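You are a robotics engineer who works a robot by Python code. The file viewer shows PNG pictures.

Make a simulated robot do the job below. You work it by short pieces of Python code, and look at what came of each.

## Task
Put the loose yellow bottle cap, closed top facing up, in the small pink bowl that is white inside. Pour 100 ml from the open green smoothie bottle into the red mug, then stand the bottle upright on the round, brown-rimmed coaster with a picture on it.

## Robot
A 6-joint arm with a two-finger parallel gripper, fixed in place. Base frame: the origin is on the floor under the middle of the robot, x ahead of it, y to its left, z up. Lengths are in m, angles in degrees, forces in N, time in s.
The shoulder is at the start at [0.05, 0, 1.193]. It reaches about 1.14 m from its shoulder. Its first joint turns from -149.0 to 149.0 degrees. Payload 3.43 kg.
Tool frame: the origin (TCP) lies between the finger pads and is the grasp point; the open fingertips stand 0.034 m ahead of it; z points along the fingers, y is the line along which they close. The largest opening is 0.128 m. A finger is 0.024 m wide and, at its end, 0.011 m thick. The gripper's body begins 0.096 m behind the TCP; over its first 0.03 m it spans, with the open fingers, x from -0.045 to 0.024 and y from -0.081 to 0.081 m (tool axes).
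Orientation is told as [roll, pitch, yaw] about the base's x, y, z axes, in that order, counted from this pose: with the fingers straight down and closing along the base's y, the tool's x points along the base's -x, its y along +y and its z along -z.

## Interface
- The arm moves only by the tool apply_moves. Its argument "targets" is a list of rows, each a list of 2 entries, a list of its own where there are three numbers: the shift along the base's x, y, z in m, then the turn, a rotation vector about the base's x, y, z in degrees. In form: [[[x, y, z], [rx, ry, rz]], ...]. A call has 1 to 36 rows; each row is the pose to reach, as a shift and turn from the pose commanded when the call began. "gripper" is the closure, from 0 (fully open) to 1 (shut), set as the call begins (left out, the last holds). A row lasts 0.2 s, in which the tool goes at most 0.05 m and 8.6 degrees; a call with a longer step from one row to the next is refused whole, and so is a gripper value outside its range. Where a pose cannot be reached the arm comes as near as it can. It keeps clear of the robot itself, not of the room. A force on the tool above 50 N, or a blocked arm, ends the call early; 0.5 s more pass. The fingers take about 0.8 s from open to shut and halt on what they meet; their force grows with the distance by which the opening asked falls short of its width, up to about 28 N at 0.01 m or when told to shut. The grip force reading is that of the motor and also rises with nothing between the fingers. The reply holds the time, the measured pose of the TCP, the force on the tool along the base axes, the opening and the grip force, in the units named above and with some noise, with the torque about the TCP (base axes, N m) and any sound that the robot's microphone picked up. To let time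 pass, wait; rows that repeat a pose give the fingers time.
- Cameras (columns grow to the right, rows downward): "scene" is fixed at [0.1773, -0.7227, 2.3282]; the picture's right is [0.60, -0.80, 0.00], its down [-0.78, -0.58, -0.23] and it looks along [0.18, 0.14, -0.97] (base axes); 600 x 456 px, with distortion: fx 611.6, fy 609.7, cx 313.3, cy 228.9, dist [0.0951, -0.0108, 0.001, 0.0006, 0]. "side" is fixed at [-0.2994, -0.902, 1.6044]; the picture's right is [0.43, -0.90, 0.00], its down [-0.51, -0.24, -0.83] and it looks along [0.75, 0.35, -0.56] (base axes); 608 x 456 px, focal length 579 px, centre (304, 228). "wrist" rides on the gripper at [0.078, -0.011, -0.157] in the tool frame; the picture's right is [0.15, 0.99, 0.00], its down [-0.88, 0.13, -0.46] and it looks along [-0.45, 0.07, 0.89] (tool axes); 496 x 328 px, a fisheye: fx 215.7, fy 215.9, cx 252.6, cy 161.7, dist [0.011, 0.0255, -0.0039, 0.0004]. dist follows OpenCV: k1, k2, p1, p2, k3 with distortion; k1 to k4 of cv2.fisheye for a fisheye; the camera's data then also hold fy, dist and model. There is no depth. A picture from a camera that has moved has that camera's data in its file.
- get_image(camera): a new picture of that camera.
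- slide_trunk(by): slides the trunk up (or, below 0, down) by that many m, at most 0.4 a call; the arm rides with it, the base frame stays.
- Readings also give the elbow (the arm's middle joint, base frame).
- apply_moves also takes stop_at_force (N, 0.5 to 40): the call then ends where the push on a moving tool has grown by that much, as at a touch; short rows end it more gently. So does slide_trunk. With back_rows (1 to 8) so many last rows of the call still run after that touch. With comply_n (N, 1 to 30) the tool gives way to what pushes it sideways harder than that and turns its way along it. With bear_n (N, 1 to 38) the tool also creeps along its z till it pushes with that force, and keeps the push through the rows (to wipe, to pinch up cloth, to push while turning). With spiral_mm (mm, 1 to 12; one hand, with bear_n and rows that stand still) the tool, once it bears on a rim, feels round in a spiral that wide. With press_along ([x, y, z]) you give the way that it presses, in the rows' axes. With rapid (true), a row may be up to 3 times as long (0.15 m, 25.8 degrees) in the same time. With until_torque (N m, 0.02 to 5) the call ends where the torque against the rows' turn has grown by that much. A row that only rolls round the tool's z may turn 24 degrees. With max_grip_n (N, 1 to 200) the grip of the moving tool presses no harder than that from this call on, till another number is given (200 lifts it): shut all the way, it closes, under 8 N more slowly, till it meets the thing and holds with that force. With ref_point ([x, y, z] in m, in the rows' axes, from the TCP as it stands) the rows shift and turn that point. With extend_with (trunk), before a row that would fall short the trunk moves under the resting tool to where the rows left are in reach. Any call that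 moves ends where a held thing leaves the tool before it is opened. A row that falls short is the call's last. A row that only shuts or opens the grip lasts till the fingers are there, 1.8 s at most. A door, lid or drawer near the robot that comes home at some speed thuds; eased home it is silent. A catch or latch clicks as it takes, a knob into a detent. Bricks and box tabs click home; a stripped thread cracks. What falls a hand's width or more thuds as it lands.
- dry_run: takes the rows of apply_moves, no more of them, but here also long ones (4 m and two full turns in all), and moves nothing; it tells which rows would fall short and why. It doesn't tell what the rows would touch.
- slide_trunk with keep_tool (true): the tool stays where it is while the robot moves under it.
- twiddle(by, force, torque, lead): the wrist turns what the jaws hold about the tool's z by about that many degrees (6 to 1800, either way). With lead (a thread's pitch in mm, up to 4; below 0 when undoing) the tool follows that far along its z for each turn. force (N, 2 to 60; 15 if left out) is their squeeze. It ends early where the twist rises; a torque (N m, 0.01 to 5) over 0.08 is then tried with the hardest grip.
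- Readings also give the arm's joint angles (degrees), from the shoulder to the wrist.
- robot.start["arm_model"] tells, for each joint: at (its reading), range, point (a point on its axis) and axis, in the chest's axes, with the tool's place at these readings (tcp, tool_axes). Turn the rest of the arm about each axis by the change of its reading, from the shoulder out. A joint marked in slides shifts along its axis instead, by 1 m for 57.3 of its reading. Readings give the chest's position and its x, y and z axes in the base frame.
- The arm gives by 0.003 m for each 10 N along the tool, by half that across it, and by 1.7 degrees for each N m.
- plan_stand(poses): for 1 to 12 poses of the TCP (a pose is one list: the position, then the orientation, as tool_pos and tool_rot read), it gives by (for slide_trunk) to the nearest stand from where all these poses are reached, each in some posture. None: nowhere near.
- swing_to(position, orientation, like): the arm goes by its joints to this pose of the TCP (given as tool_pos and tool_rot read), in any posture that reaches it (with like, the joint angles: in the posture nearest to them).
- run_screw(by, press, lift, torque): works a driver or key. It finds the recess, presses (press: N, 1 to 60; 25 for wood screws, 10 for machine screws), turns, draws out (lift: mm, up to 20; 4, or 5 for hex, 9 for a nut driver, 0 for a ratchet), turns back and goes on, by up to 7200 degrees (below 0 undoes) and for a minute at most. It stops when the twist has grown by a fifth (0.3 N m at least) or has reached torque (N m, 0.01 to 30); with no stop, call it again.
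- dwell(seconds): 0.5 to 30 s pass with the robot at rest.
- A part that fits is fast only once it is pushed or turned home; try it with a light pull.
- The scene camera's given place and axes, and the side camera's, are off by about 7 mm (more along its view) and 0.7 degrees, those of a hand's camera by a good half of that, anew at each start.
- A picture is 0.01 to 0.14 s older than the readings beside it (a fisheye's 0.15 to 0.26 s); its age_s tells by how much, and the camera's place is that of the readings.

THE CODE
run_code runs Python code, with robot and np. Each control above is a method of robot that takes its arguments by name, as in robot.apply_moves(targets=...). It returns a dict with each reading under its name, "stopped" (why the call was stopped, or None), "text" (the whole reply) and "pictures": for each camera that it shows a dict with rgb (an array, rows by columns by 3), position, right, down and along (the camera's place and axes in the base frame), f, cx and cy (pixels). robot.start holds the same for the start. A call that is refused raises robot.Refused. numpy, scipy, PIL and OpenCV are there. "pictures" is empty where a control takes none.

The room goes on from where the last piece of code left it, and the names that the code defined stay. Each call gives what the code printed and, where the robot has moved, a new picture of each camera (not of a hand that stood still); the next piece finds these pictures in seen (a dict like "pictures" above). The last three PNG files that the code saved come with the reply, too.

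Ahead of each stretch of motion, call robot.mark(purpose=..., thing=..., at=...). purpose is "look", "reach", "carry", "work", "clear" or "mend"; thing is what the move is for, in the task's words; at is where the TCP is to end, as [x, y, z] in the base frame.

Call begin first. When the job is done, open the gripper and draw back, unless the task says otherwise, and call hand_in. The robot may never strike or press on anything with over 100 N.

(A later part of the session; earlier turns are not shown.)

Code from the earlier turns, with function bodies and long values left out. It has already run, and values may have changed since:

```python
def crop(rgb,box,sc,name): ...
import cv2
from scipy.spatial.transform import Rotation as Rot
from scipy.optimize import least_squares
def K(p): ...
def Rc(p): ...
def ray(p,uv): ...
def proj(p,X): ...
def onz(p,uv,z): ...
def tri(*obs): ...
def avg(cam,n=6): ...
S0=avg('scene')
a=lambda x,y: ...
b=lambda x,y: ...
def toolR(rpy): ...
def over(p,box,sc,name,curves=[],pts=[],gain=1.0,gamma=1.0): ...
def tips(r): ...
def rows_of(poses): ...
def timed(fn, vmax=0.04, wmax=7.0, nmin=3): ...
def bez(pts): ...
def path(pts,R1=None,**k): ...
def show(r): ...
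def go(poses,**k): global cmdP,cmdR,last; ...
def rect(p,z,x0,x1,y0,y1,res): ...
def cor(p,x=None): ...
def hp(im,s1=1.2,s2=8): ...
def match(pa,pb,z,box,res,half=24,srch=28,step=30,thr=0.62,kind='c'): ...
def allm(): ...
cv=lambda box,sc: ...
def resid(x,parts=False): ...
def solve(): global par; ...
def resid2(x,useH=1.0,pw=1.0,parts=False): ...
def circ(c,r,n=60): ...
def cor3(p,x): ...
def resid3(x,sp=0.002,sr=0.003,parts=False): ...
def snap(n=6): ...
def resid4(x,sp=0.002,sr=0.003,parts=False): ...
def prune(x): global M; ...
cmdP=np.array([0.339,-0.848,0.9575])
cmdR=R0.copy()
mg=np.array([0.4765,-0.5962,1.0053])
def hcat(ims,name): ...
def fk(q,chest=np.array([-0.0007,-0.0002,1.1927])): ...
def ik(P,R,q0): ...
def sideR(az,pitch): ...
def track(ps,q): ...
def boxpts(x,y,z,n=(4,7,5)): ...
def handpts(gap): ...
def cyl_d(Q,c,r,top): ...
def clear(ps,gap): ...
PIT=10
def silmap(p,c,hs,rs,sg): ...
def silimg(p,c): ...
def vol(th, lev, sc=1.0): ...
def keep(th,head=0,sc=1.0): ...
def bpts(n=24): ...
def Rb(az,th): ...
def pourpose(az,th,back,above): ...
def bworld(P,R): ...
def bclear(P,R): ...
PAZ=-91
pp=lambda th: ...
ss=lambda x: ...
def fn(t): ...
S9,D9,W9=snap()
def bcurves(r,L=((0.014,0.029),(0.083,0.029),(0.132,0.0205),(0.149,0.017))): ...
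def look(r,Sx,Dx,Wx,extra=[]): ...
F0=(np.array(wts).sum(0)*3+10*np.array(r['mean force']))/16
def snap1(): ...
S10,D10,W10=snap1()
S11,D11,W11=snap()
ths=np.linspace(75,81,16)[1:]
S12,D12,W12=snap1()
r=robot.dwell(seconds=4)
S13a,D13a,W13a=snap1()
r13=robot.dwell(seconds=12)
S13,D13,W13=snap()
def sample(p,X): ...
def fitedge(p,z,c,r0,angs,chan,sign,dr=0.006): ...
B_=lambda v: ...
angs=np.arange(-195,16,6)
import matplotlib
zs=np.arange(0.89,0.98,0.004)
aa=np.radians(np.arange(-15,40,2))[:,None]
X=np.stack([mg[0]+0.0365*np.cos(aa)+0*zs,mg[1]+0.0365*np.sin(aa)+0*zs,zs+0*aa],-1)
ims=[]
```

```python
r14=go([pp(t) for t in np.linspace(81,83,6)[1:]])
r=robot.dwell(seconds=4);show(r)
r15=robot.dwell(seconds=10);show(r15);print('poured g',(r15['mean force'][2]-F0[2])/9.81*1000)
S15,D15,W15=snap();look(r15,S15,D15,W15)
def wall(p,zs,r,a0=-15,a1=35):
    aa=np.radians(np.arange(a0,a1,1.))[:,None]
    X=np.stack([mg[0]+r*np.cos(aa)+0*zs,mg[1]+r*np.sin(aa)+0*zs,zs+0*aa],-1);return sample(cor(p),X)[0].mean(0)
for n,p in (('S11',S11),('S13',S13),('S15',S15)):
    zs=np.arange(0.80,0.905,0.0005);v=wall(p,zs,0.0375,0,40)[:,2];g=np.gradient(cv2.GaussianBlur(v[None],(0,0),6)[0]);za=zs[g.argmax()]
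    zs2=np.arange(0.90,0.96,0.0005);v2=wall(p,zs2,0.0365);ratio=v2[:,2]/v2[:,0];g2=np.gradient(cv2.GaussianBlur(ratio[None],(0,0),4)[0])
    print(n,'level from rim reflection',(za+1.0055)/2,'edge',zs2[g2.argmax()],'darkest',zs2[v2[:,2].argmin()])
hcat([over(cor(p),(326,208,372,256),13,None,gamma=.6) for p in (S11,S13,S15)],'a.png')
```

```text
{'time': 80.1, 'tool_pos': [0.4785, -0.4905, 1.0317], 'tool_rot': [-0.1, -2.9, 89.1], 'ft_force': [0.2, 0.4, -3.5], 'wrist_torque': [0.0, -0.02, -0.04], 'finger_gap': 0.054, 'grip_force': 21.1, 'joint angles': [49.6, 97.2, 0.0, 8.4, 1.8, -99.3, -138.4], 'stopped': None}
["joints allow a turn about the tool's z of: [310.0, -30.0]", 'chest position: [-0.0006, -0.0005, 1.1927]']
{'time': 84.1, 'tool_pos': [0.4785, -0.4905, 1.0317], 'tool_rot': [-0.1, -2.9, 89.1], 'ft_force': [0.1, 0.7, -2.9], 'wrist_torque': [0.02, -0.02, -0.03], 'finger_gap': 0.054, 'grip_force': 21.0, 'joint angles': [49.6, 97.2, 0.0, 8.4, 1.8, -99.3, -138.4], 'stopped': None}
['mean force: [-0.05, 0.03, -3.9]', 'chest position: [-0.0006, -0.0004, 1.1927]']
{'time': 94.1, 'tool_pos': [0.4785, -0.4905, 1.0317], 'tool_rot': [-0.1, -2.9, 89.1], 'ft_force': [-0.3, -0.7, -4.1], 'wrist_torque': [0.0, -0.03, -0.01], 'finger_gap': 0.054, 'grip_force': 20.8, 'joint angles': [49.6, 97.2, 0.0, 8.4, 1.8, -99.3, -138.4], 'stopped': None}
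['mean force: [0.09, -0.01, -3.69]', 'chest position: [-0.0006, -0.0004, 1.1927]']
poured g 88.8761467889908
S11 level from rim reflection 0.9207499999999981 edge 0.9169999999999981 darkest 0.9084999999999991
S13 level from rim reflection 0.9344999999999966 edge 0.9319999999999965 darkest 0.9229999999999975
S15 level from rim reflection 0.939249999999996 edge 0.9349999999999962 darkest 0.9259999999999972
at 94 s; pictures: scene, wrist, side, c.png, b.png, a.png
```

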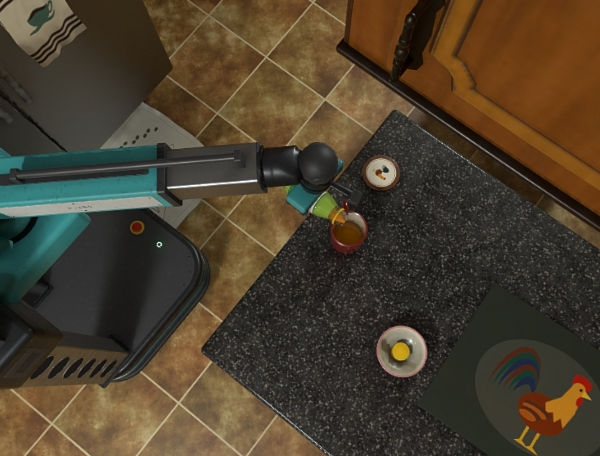

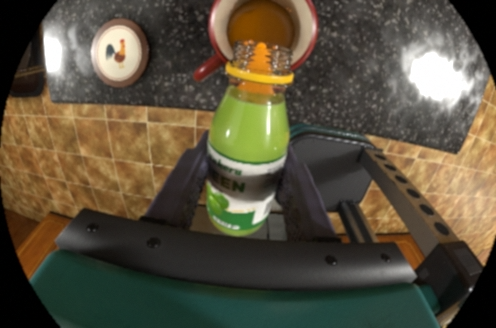

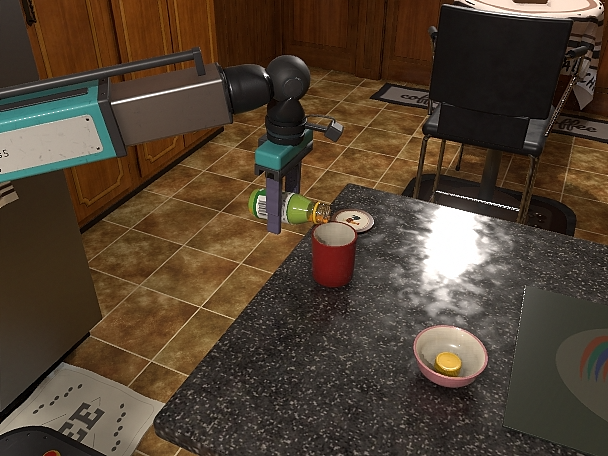

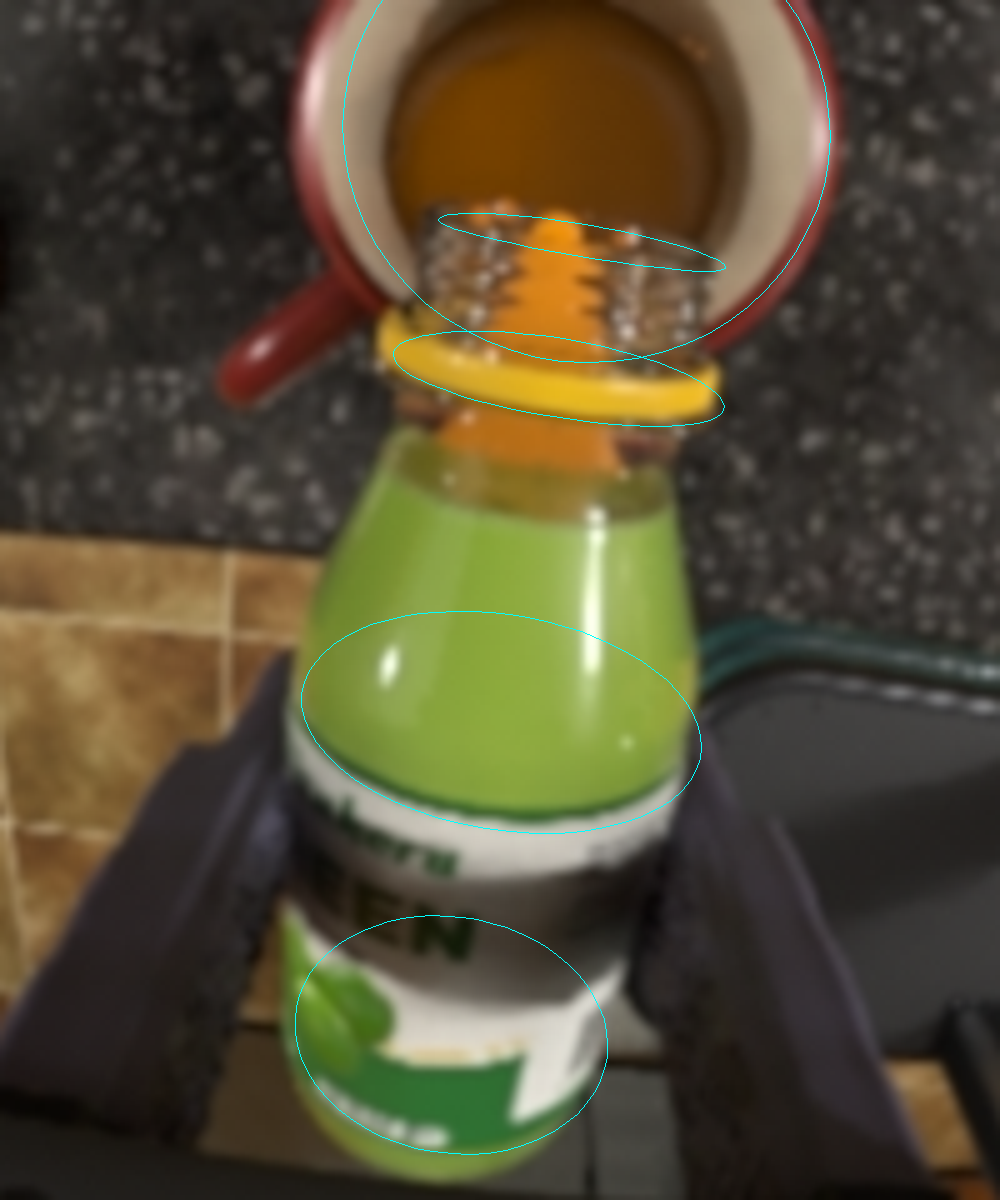

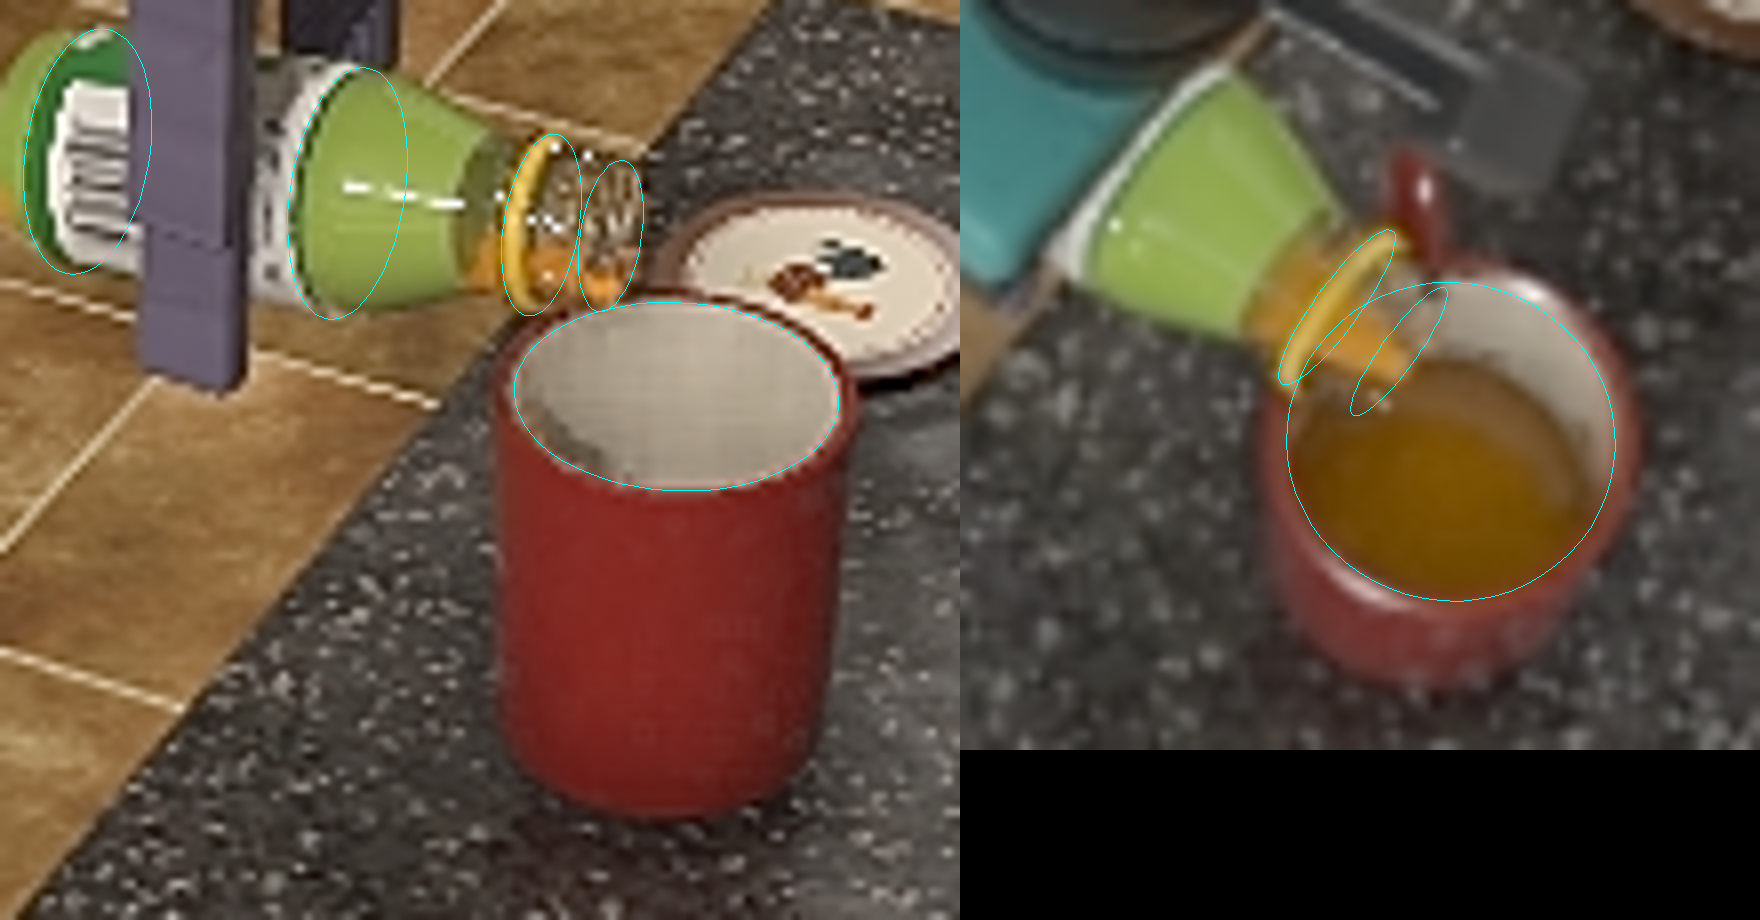

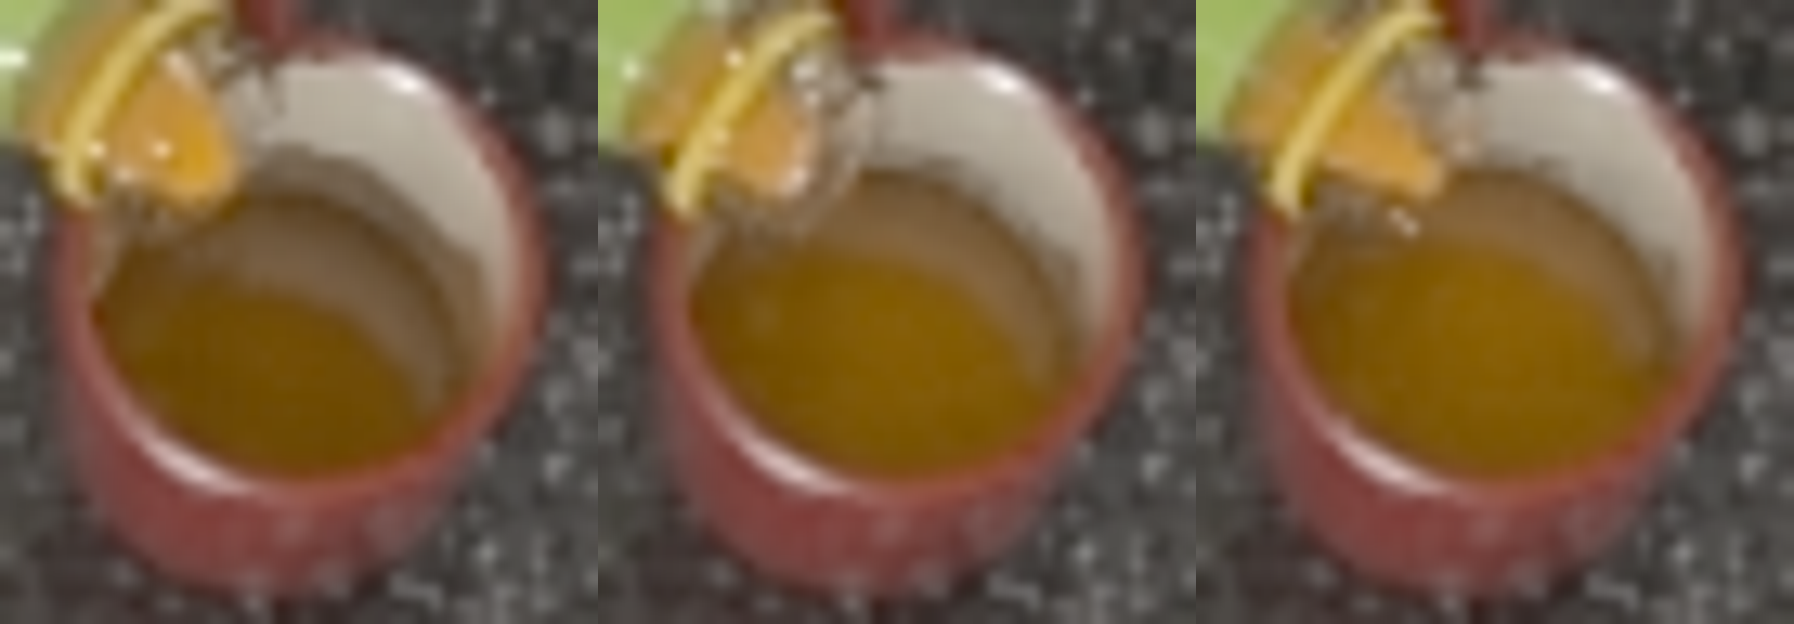

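```python
r16=go([pp(83.3),pp(83.6)])
r=robot.dwell(seconds=3);show(r)
r17=robot.dwell(seconds=8);show(r17);print('poured g',(r17['mean force'][2]-F0[2])/9.81*1000)
S17,D17,W17=snap()
def level(p):
    zs=np.arange(0.80,0.905,0.0005);v=wall(p,zs,0.0375,0,40)[:,2];g=np.gradient(cv2.GaussianBlur(v[None],(0,0),6)[0]);za=zs[g.argmax()]
    zs2=np.arange(0.90,0.96,0.0005);v2=wall(p,zs2,0.0365);ratio=v2[:,2]/v2[:,0];g2=np.gradient(cv2.GaussianBlur(ratio[None],(0,0),4)[0])
    return np.array([(za+1.0055)/2,zs2[g2.argmax()],zs2[v2[:,2].argmin()]])
for p in (S11,S13,S15,S17): print(level(p))
co=np.array([0.6583,-0.5644,0.915]);cc=[circ(co,0.044),circ(co,0.036)]
hcat([over(cor(S17),(355,148,405,198),10,None,cc,gamma=.7),over(cor(D17),(325,198,383,244),10,None,cc,gamma=.7),over(cor(W17),(80,10,160,98),6,None,cc,gamma=.7)],'a.png')
```

```text
{'time': 94.8, 'tool_pos': [0.4784, -0.4905, 1.0322], 'tool_rot': [-0.2, -3.5, 89.1], 'ft_force': [0.5, -1.2, -4.1], 'wrist_torque': [-0.03, 0.0, 0.03], 'finger_gap': 0.054, 'grip_force': 20.9, 'joint angles': [49.8, 97.2, 0.0, 8.5, 2.4, -99.8, -138.6], 'stopped': None}
["joints allow a turn about the tool's z of: [310.0, -30.0]", 'chest position: [-0.0005, -0.0003, 1.1927]']
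{'time': 97.8, 'tool_pos': [0.4783, -0.4905, 1.0322], 'tool_rot': [-0.2, -3.5, 89.1], 'ft_force': [-0.3, 0.3, -4.0], 'wrist_torque': [-0.02, -0.01, -0.02], 'finger_gap': 0.054, 'grip_force': 20.5, 'joint angles': [49.8, 97.2, 0.0, 8.5, 2.4, -99.8, -138.5], 'stopped': None}
['mean force: [0.02, -0.13, -3.87]', 'chest position: [-0.0006, -0.0004, 1.1927]']
{'time': 105.8, 'tool_pos': [0.4783, -0.4905, 1.0322], 'tool_rot': [-0.2, -3.5, 89.1], 'ft_force': [0.0, -0.1, -3.4], 'wrist_torque': [0.0, 0.03, 0.02], 'finger_gap': 0.054, 'grip_force': 21.1, 'joint angles': [49.8, 97.2, 0.0, 8.5, 2.4, -99.8, -138.5], 'stopped': None}
['mean force: [-0.01, -0.01, -3.62]', 'chest position: [-0.0006, -0.0004, 1.1927]']
poured g 96.01172273190616
[0.9207 0.917  0.9085]
[0.9345 0.932  0.923 ]
[0.9392 0.935  0.926 ]
[0.941  0.9385 0.929 ]
at 106 s; pictures: scene, wrist, side, a.png
```

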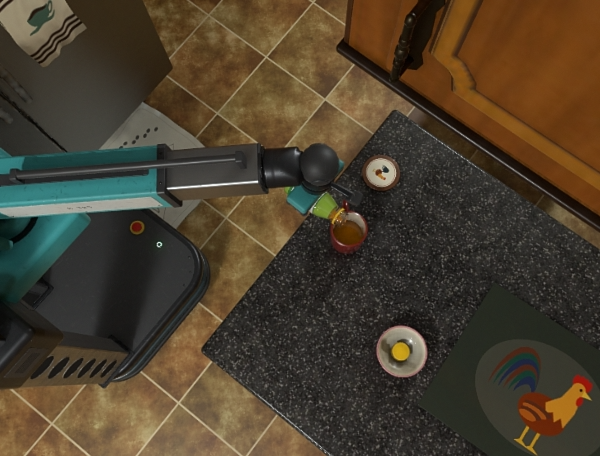

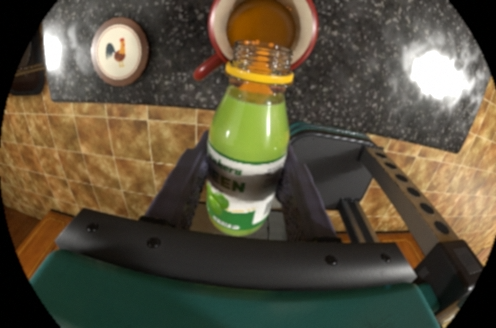

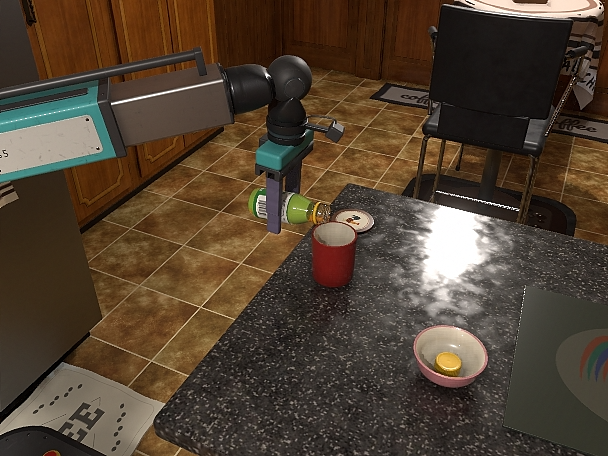

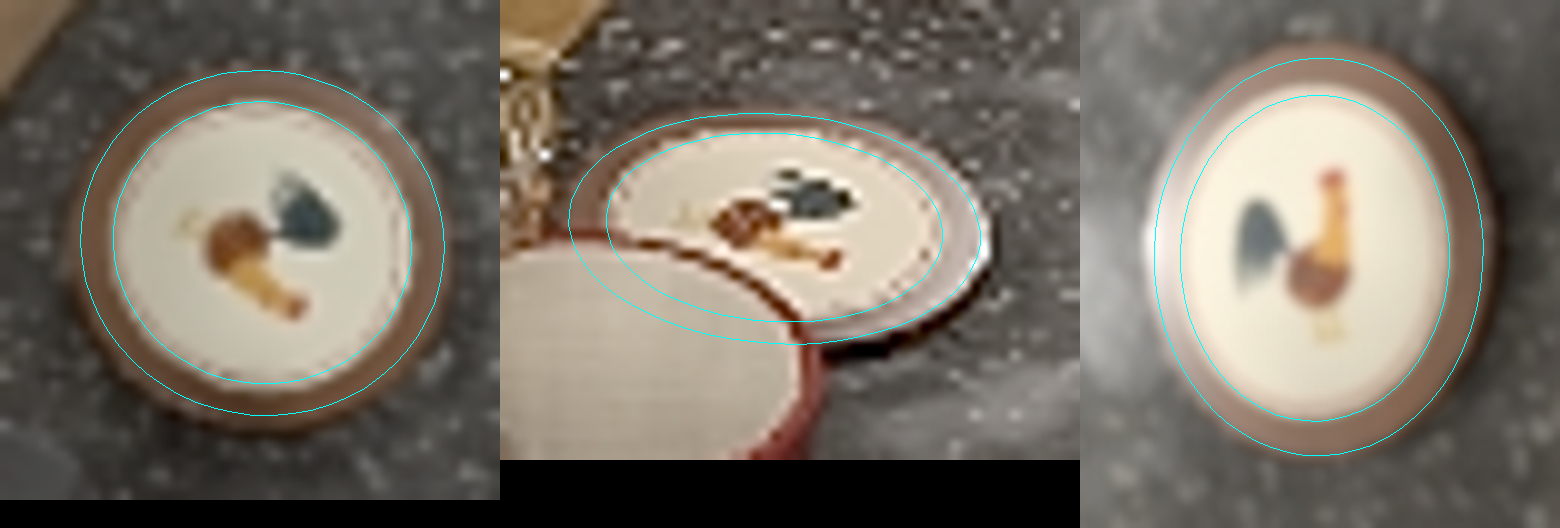

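```python
q=np.array(r17['joint angles'])
back=[pp(t) for t in (82,78.5,73.5,67.5)]
Ps=back[-1][0];Pc=np.array([0.6578,-0.5655,0.986])
fc=bez([Ps,[0.48,-0.482,1.025],[0.56,-0.465,1.06],[0.6578,-0.555,1.06],[0.6578,-0.5655,1.025],Pc])
def fn(t): return fc(t),sideR(PAZ,PIT+67.5*(1-np.clip(t/0.85,0,1))**1.7)
us=np.linspace(0,1,301);L=[fn(x) for x in us]
c=np.r_[0,np.cumsum([max(np.linalg.norm(L[i+1][0]-L[i][0])/0.028,np.degrees(Rot.from_matrix(L[i+1][1]@L[i][1].T).magnitude())/6.5) for i in range(300)])]
n=int(np.ceil(c[-1]+1.25));v=np.minimum(1,(n-np.arange(n)-.5)/2.5)
tocoaster=back+[fn(x) for x in np.interp(np.cumsum(v)/v.sum()*c[-1],c,us)]
J=track(tocoaster,q);print(np.c_[np.array([p for p,_ in tocoaster]),[bclear(*p) for p in tocoaster],J[:,3:]].round(3))
print(robot.dry_run(targets=rows_of(tocoaster+[(Pc+[0,0.11,0.03],sideR(PAZ,PIT))]))['text'])
```

```text
[[   0.478   -0.491    1.029    0.012    0.056    0.026    0.084    8.231    1.354  -98.622 -138.184]
 [   0.478   -0.491    1.025    0.011    0.055    0.027    0.076    7.565   -1.009  -95.781 -137.593]
 [   0.478   -0.492    1.02     0.01     0.052    0.028    0.068    6.656   -4.487  -91.796 -136.524]
 [   0.478   -0.493    1.016    0.01     0.047    0.028    0.059    5.63    -8.86   -87.063 -134.882]
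 [   0.48    -0.491    1.019    0.018    0.046    0.028    0.057    4.574  -13.751  -82.936 -132.41 ]
 [   0.486   -0.488    1.022    0.026    0.044    0.029    0.057    3.743  -19.091  -79.07  -129.28 ]
 [   0.494   -0.487    1.026    0.034    0.041    0.029    0.058    3.182  -24.924  -75.543 -125.536]
 [   0.506   -0.486    1.031    0.042    0.039    0.031    0.06     2.927  -31.252  -72.421 -121.255]
 [   0.521   -0.488    1.036    0.05     0.038    0.038    0.063    3.003  -38.032  -69.746 -116.539]
 [   0.539   -0.492    1.04     0.058    0.037    0.037    0.066    3.421  -45.193  -67.527 -111.503]
 [   0.56    -0.499    1.044    0.065    0.041    0.029    0.069    4.181  -52.655  -65.746 -106.248]
 [   0.582   -0.509    1.045    0.073    0.045    0.024    0.071    5.269  -60.356  -64.364 -100.83 ]
 [   0.606   -0.522    1.045    0.082    0.054    0.034    0.071    6.609  -67.966  -63.379  -95.449]
 [   0.627   -0.537    1.04     0.094    0.066    0.053    0.067    8.063  -75.089  -62.759  -90.294]
 [   0.646   -0.552    1.028    0.105    0.08     0.068    0.058    9.53   -81.509  -62.419  -85.334]
 [   0.657   -0.563    1.007    0.113    0.09     0.075    0.037   10.614  -84.775  -62.073  -81.978]
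 [   0.658   -0.565    0.991    0.114    0.091    0.076    0.021   10.921  -85.436  -61.869  -80.618]
 [   0.658   -0.566    0.986    0.114    0.091    0.076    0.016   10.994  -85.66   -61.831  -80.146]]
every row is in reach
at 106 s; pictures: scene, wrist, side
```

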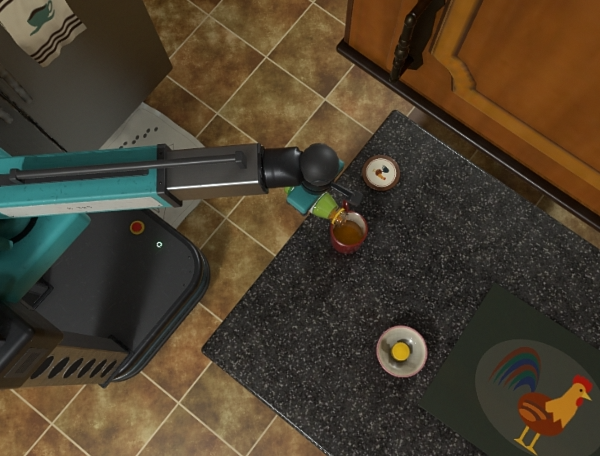

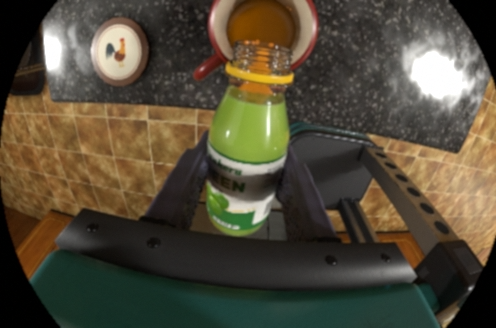

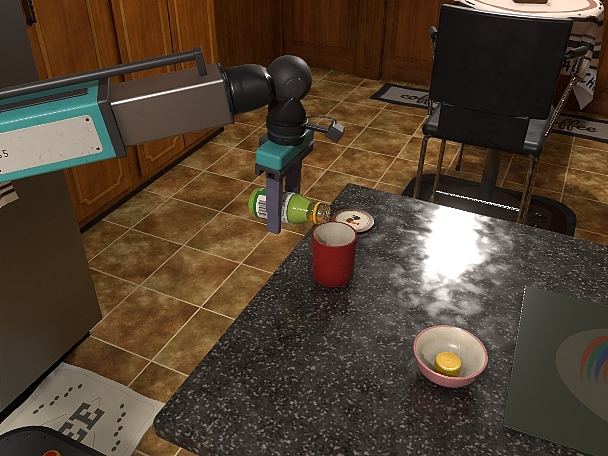

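```python
robot.mark(purpose='carry',thing='green smoothie bottle',at=[0.6578,-0.5655,0.976])
r18=go(tocoaster)
S18,D18,W18=snap()
hcat([over(cor(S18),(335,115,425,205),8,None,cc+bcurves(r18),gamma=.7),over(cor(D18),(305,135,395,245),8,None,cc+bcurves(r18),gamma=.7)],'a.png')
over(cor(W18),(150,0,350,250),4,'c.png',cc+bcurves(r18));print(level(S18))
```

```text
{'time': 109.8, 'tool_pos': [0.6589, -0.568, 0.9858], 'tool_rot': [-0.1, 80.0, 89.0], 'ft_force': [0.7, 0.4, -3.5], 'wrist_torque': [-0.02, -0.02, -0.01], 'finger_gap': 0.054, 'grip_force': 21.0, 'joint angles': [28.0, 76.6, 0.0, 11.0, -85.8, -61.5, -80.1], 'stopped': None}
["joints allow a turn about the tool's z of: [250.0, -90.0]", 'chest position: [-0.0005, -0.0004, 1.1927]']
[0.9407 0.9385 0.929 ]
at 110 s; pictures: scene, wrist, side, a.png, c.png
```

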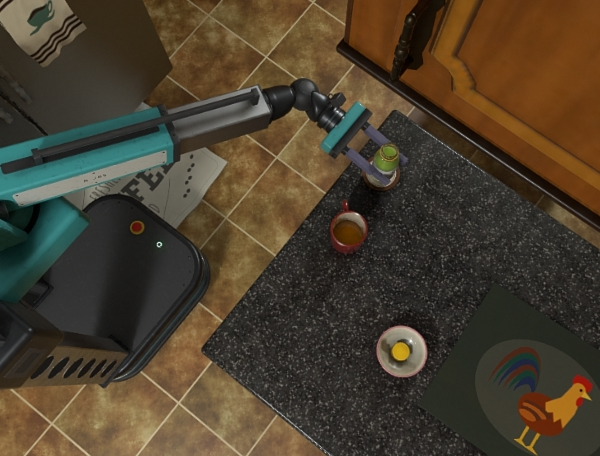

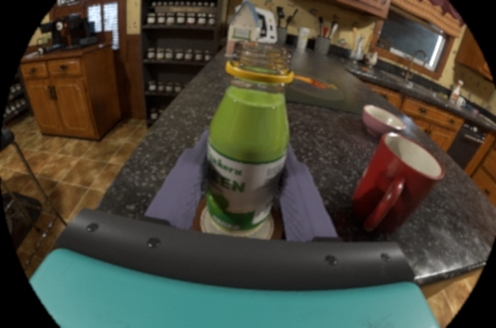

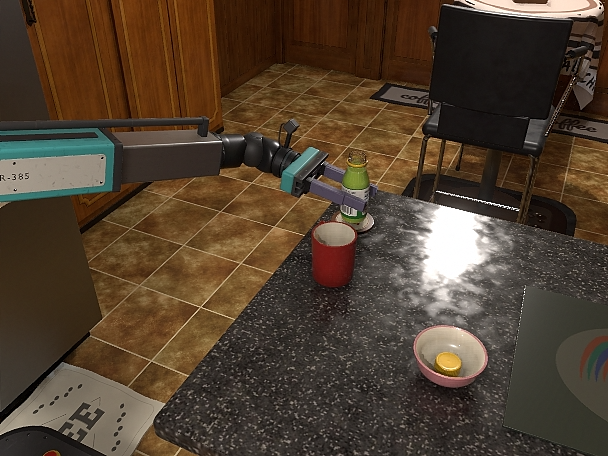

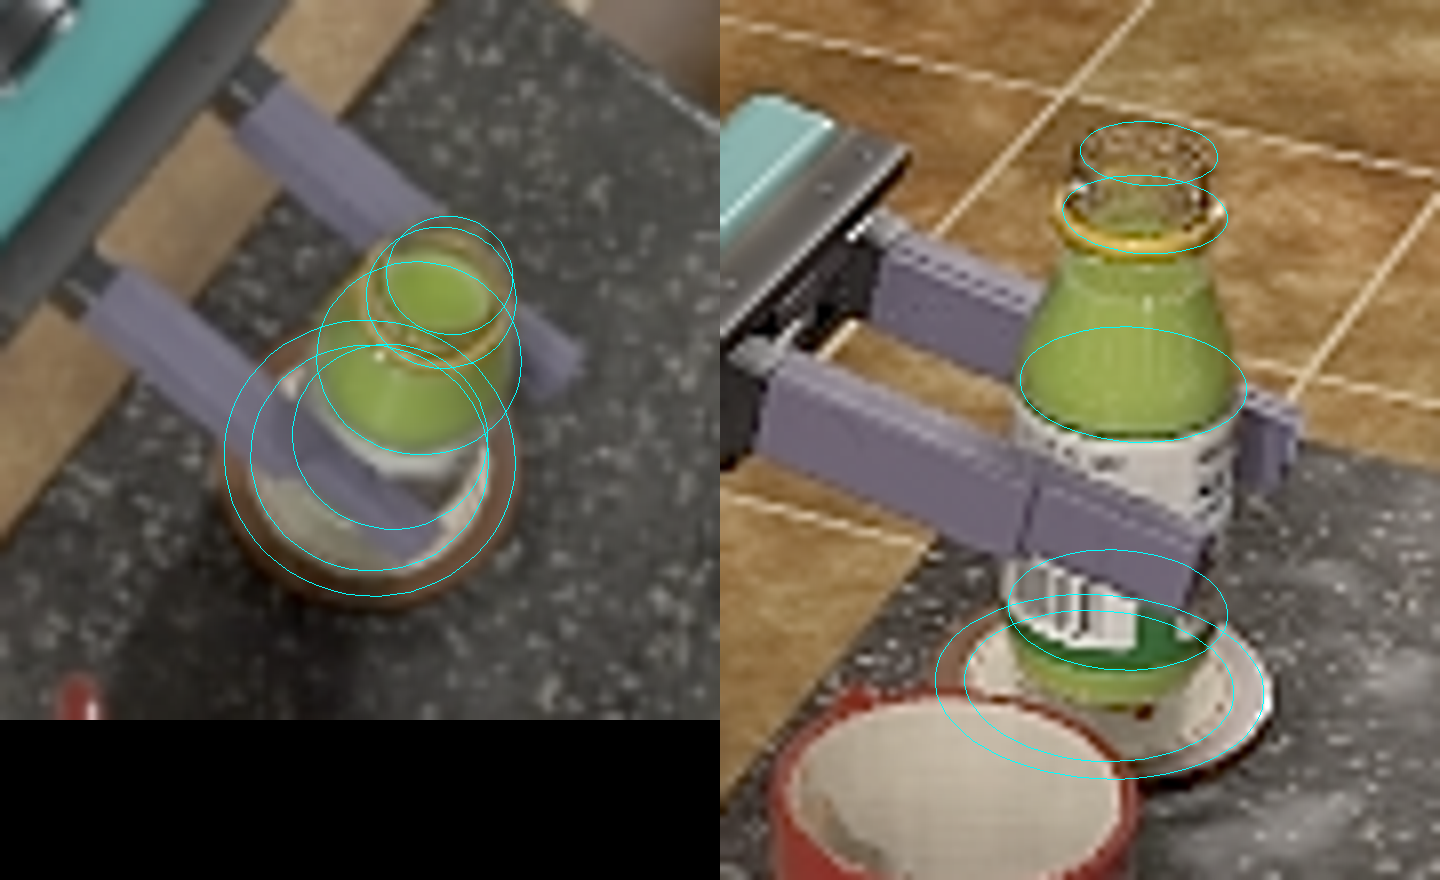

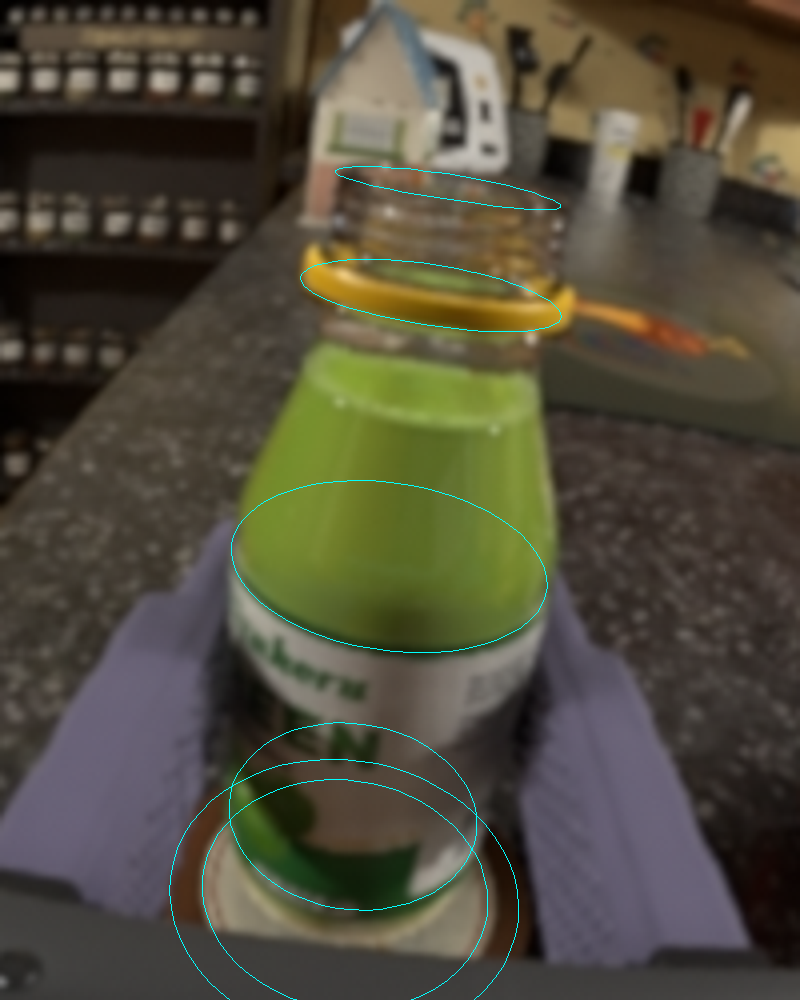

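```python
P0=cmdP.copy();Rp=cmdR.copy()
r19=go([(P0+np.array([0,0,-d]),Rp) for d in (0.003,0.006,0.008,0.010,0.0115,0.013,0.0145,0.016)],stop_at_force=3.0)
S19,D19,W19=snap()
over(cor(D19),(305,135,395,245),8,'a.png',gamma=.7)
```

```text
{'time': 111.5, 'tool_pos': [0.6576, -0.5657, 0.9764], 'tool_rot': [-0.1, 80.0, 89.1], 'ft_force': [-0.3, 0.3, -2.0], 'wrist_torque': [-0.02, 0.01, -0.01], 'finger_gap': 0.054, 'grip_force': 21.0, 'joint angles': [27.9, 75.9, 0.0, 11.0, -86.1, -61.6, -79.3], 'stopped': "stopped in row 6: the force on the tool changed by as much as was asked; the commanded pose now lies on the row's line, as far along as the tool got"}
["joints allow a turn about the tool's z of: [250.0, -90.0]", 'chest position: [-0.0006, -0.0003, 1.1926]', "stopped in row 6: the force on the tool changed by as much as was asked; the commanded pose now lies on the row's line, as far along as the tool got"]
at 112 s; pictures: scene, wrist, side, a.png
```

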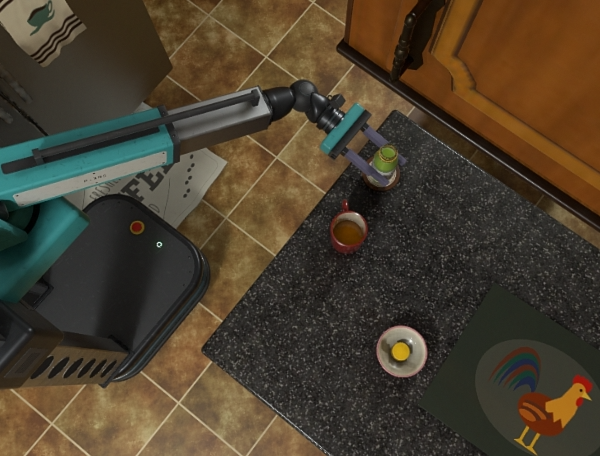

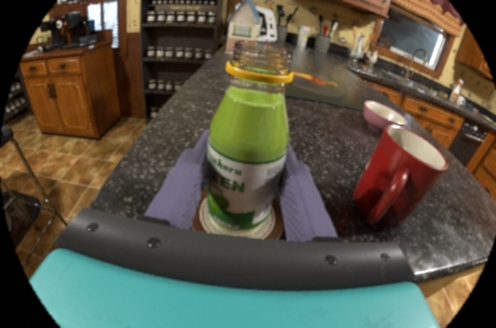

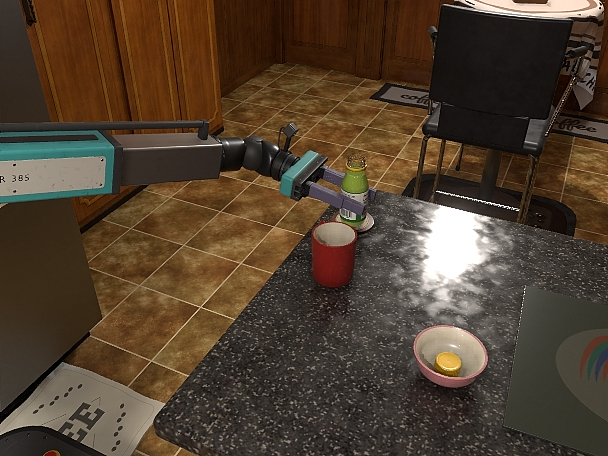

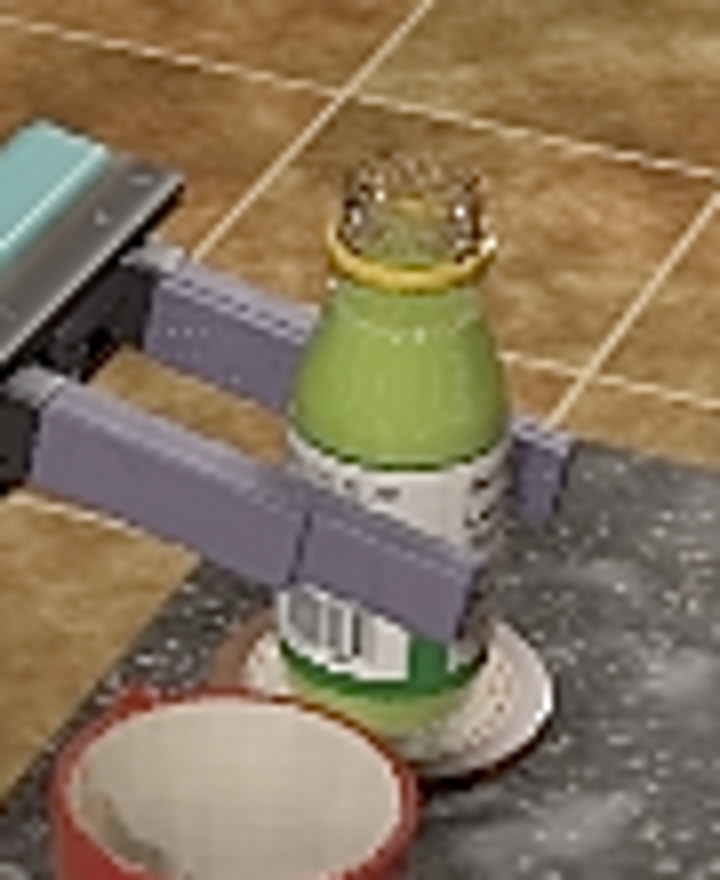

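```python
cmdP=np.array([0.6578,-0.5655,0.9764]);cmdR=Rp
end=cmdP+np.array([0.0025,0.14,0.06])
robot.mark(purpose='clear',thing='green smoothie bottle',at=list(end))
r20=go([(cmdP.copy(),cmdR)],gripper=0.0)
assert r20['finger_gap']>0.09
r21=go(path([cmdP+[0.0015,0.09,0.015],end]))
S21,D21,W21=snap()
Sx,Dx=cor(S21),cor(D21)
fin=[circ([0.6578,-0.5655,0.916+h],r) for h,r in ((0.014,0.029),(0.083,0.029),(0.132,0.0205))]
over(Sx,(260,130,460,420),4,'a.png',gamma=.8);over(Dx,(280,135,510,400),4,'b.png',fin,gamma=.8);over(cor(W21),(0,0,496,328),3,'c.png',gamma=.8)
print(level(S21))
```

```text
{'time': 112.9, 'tool_pos': [0.6575, -0.5657, 0.9764], 'tool_rot': [0.1, 80.1, 89.3], 'ft_force': [0.8, -0.3, 0.0], 'wrist_torque': [-0.02, -0.03, -0.02], 'finger_gap': 0.1277, 'grip_force': 0.1, 'joint angles': [27.9, 75.9, 0.0, 11.1, -86.2, -61.6, -79.3], 'stopped': None}
['mean force: [0.07, -0.1, -0.53]', "joints allow a turn about the tool's z of: [250.0, -90.0]", 'chest position: [-0.0007, -0.0002, 1.1927]']
{'time': 114.7, 'tool_pos': [0.66, -0.4251, 1.0368], 'tool_rot': [0.1, 80.0, 89.3], 'ft_force': [0.2, -0.4, 0.1], 'wrist_torque': [0.02, -0.01, 0.03], 'finger_gap': 0.1277, 'grip_force': 0.0, 'joint angles': [16.6, 80.0, 0.0, 7.5, -82.5, -73.0, -82.5], 'stopped': None}
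["joints allow a turn about the tool's z of: [250.0, -90.0]", 'chest position: [-0.0007, -0.0002, 1.1927]']
[0.9407 0.9385 0.929 ]
at 115 s; pictures: scene, wrist, side, a.png, b.png, c.png
```

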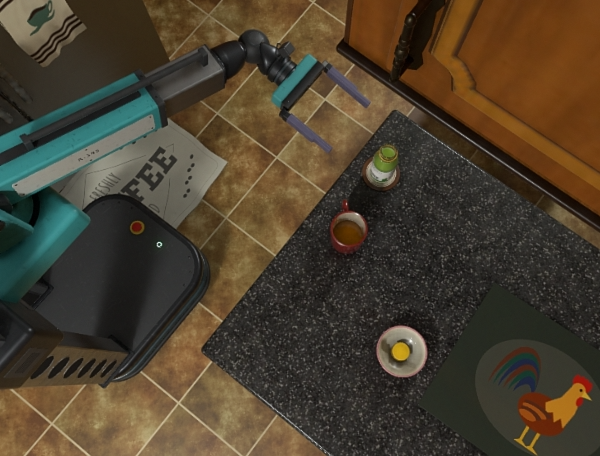

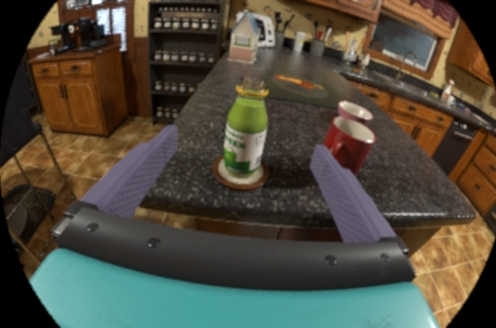

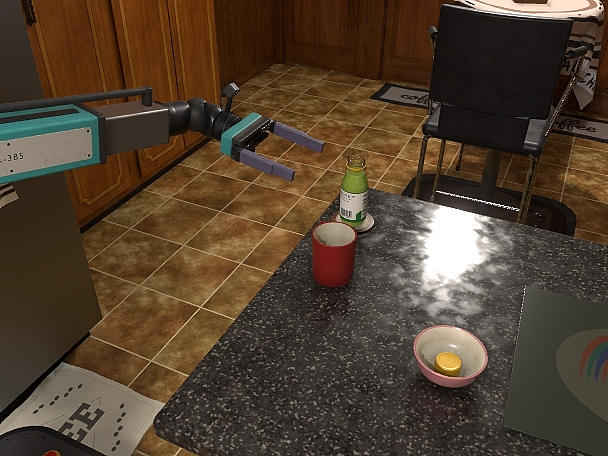

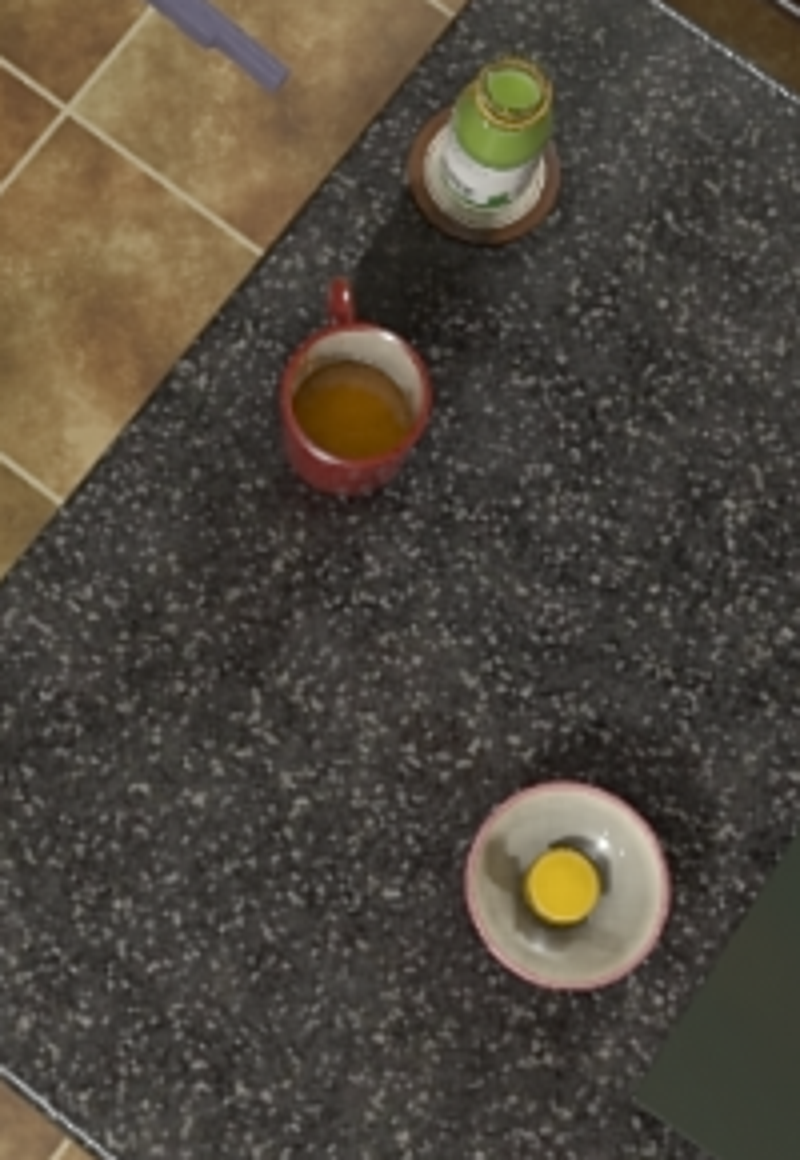

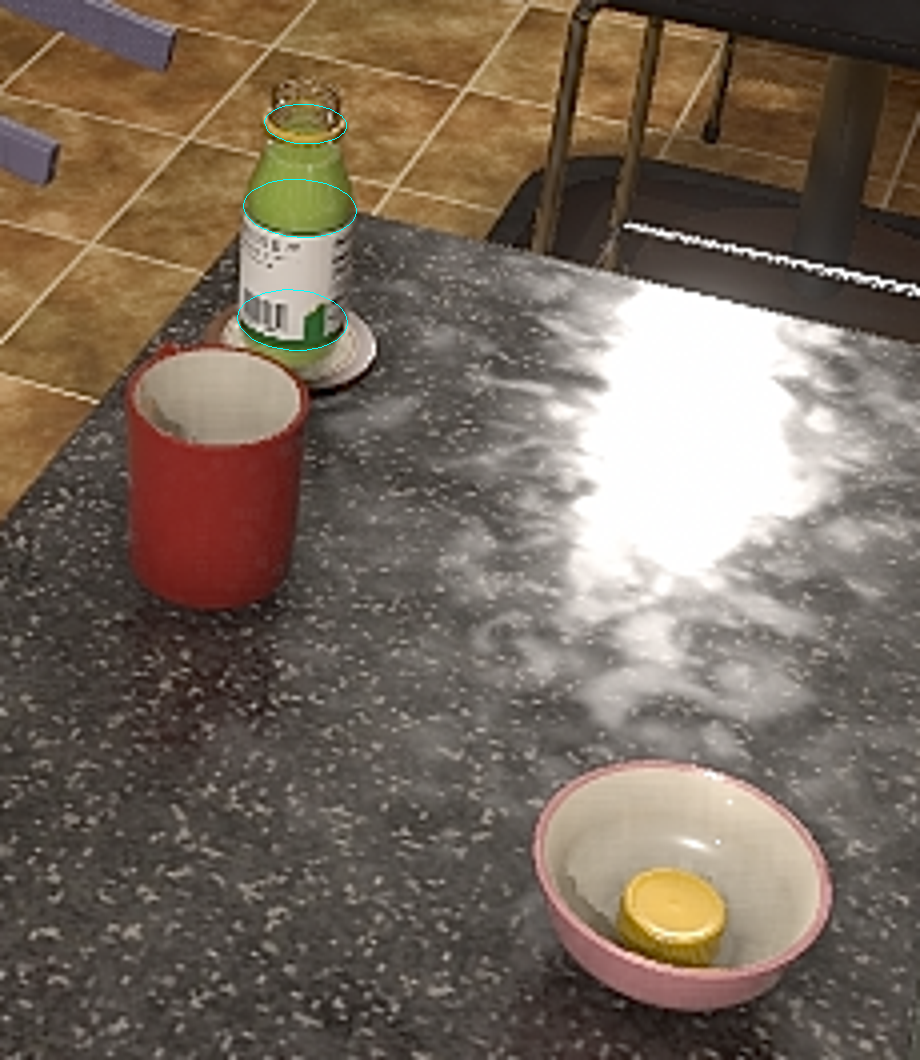

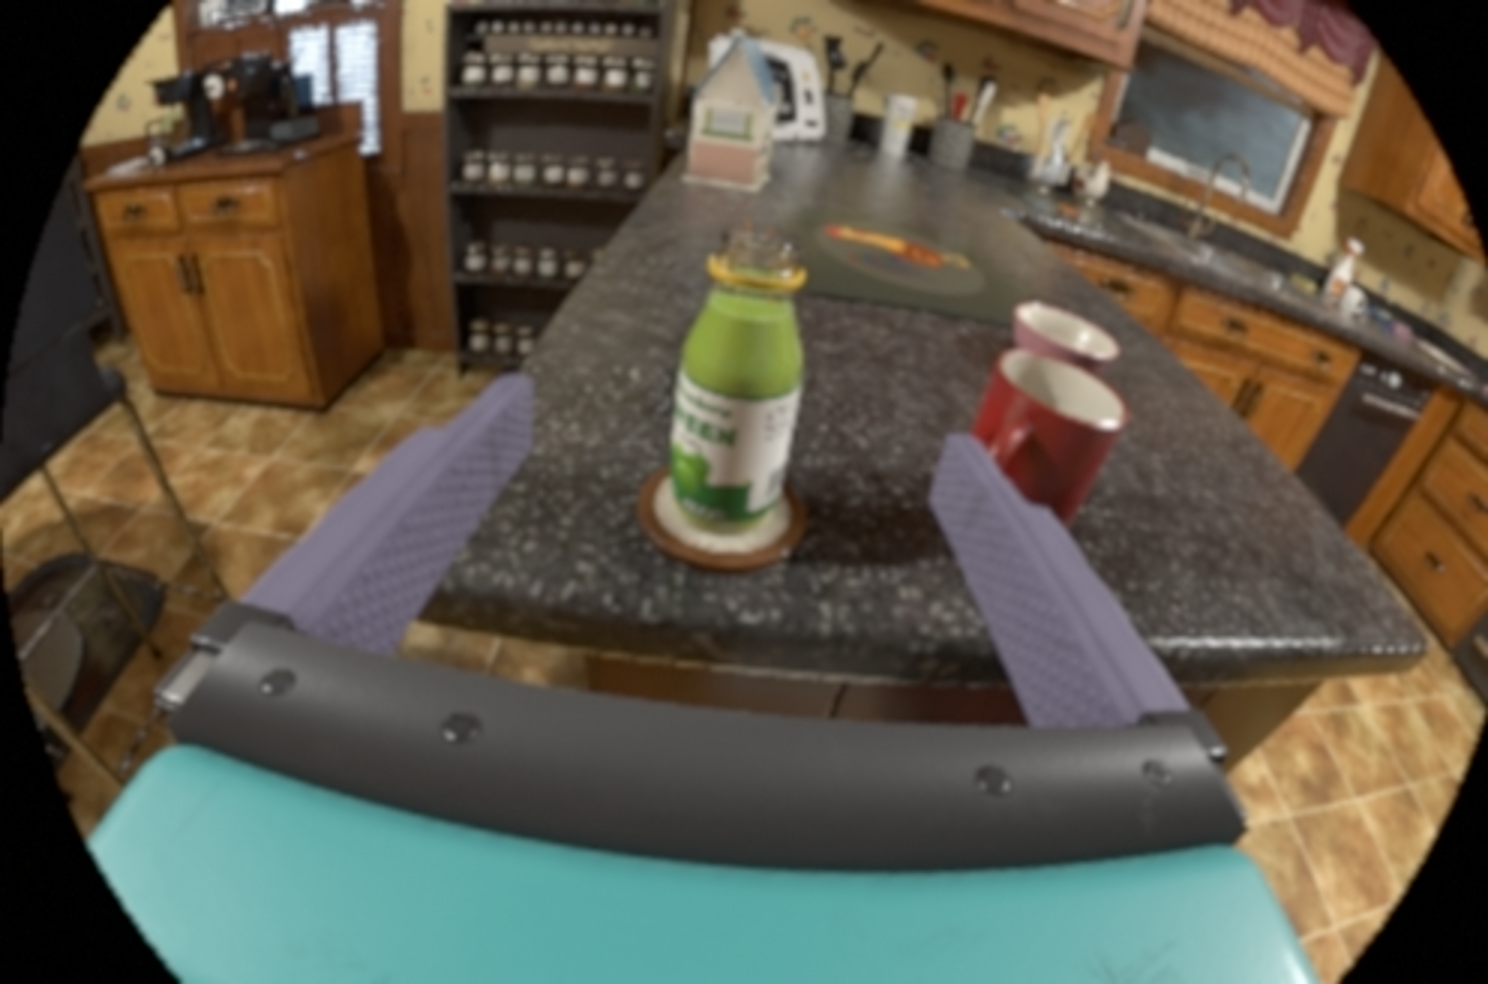

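Request:
hand_in()

```text
Handed in.
```

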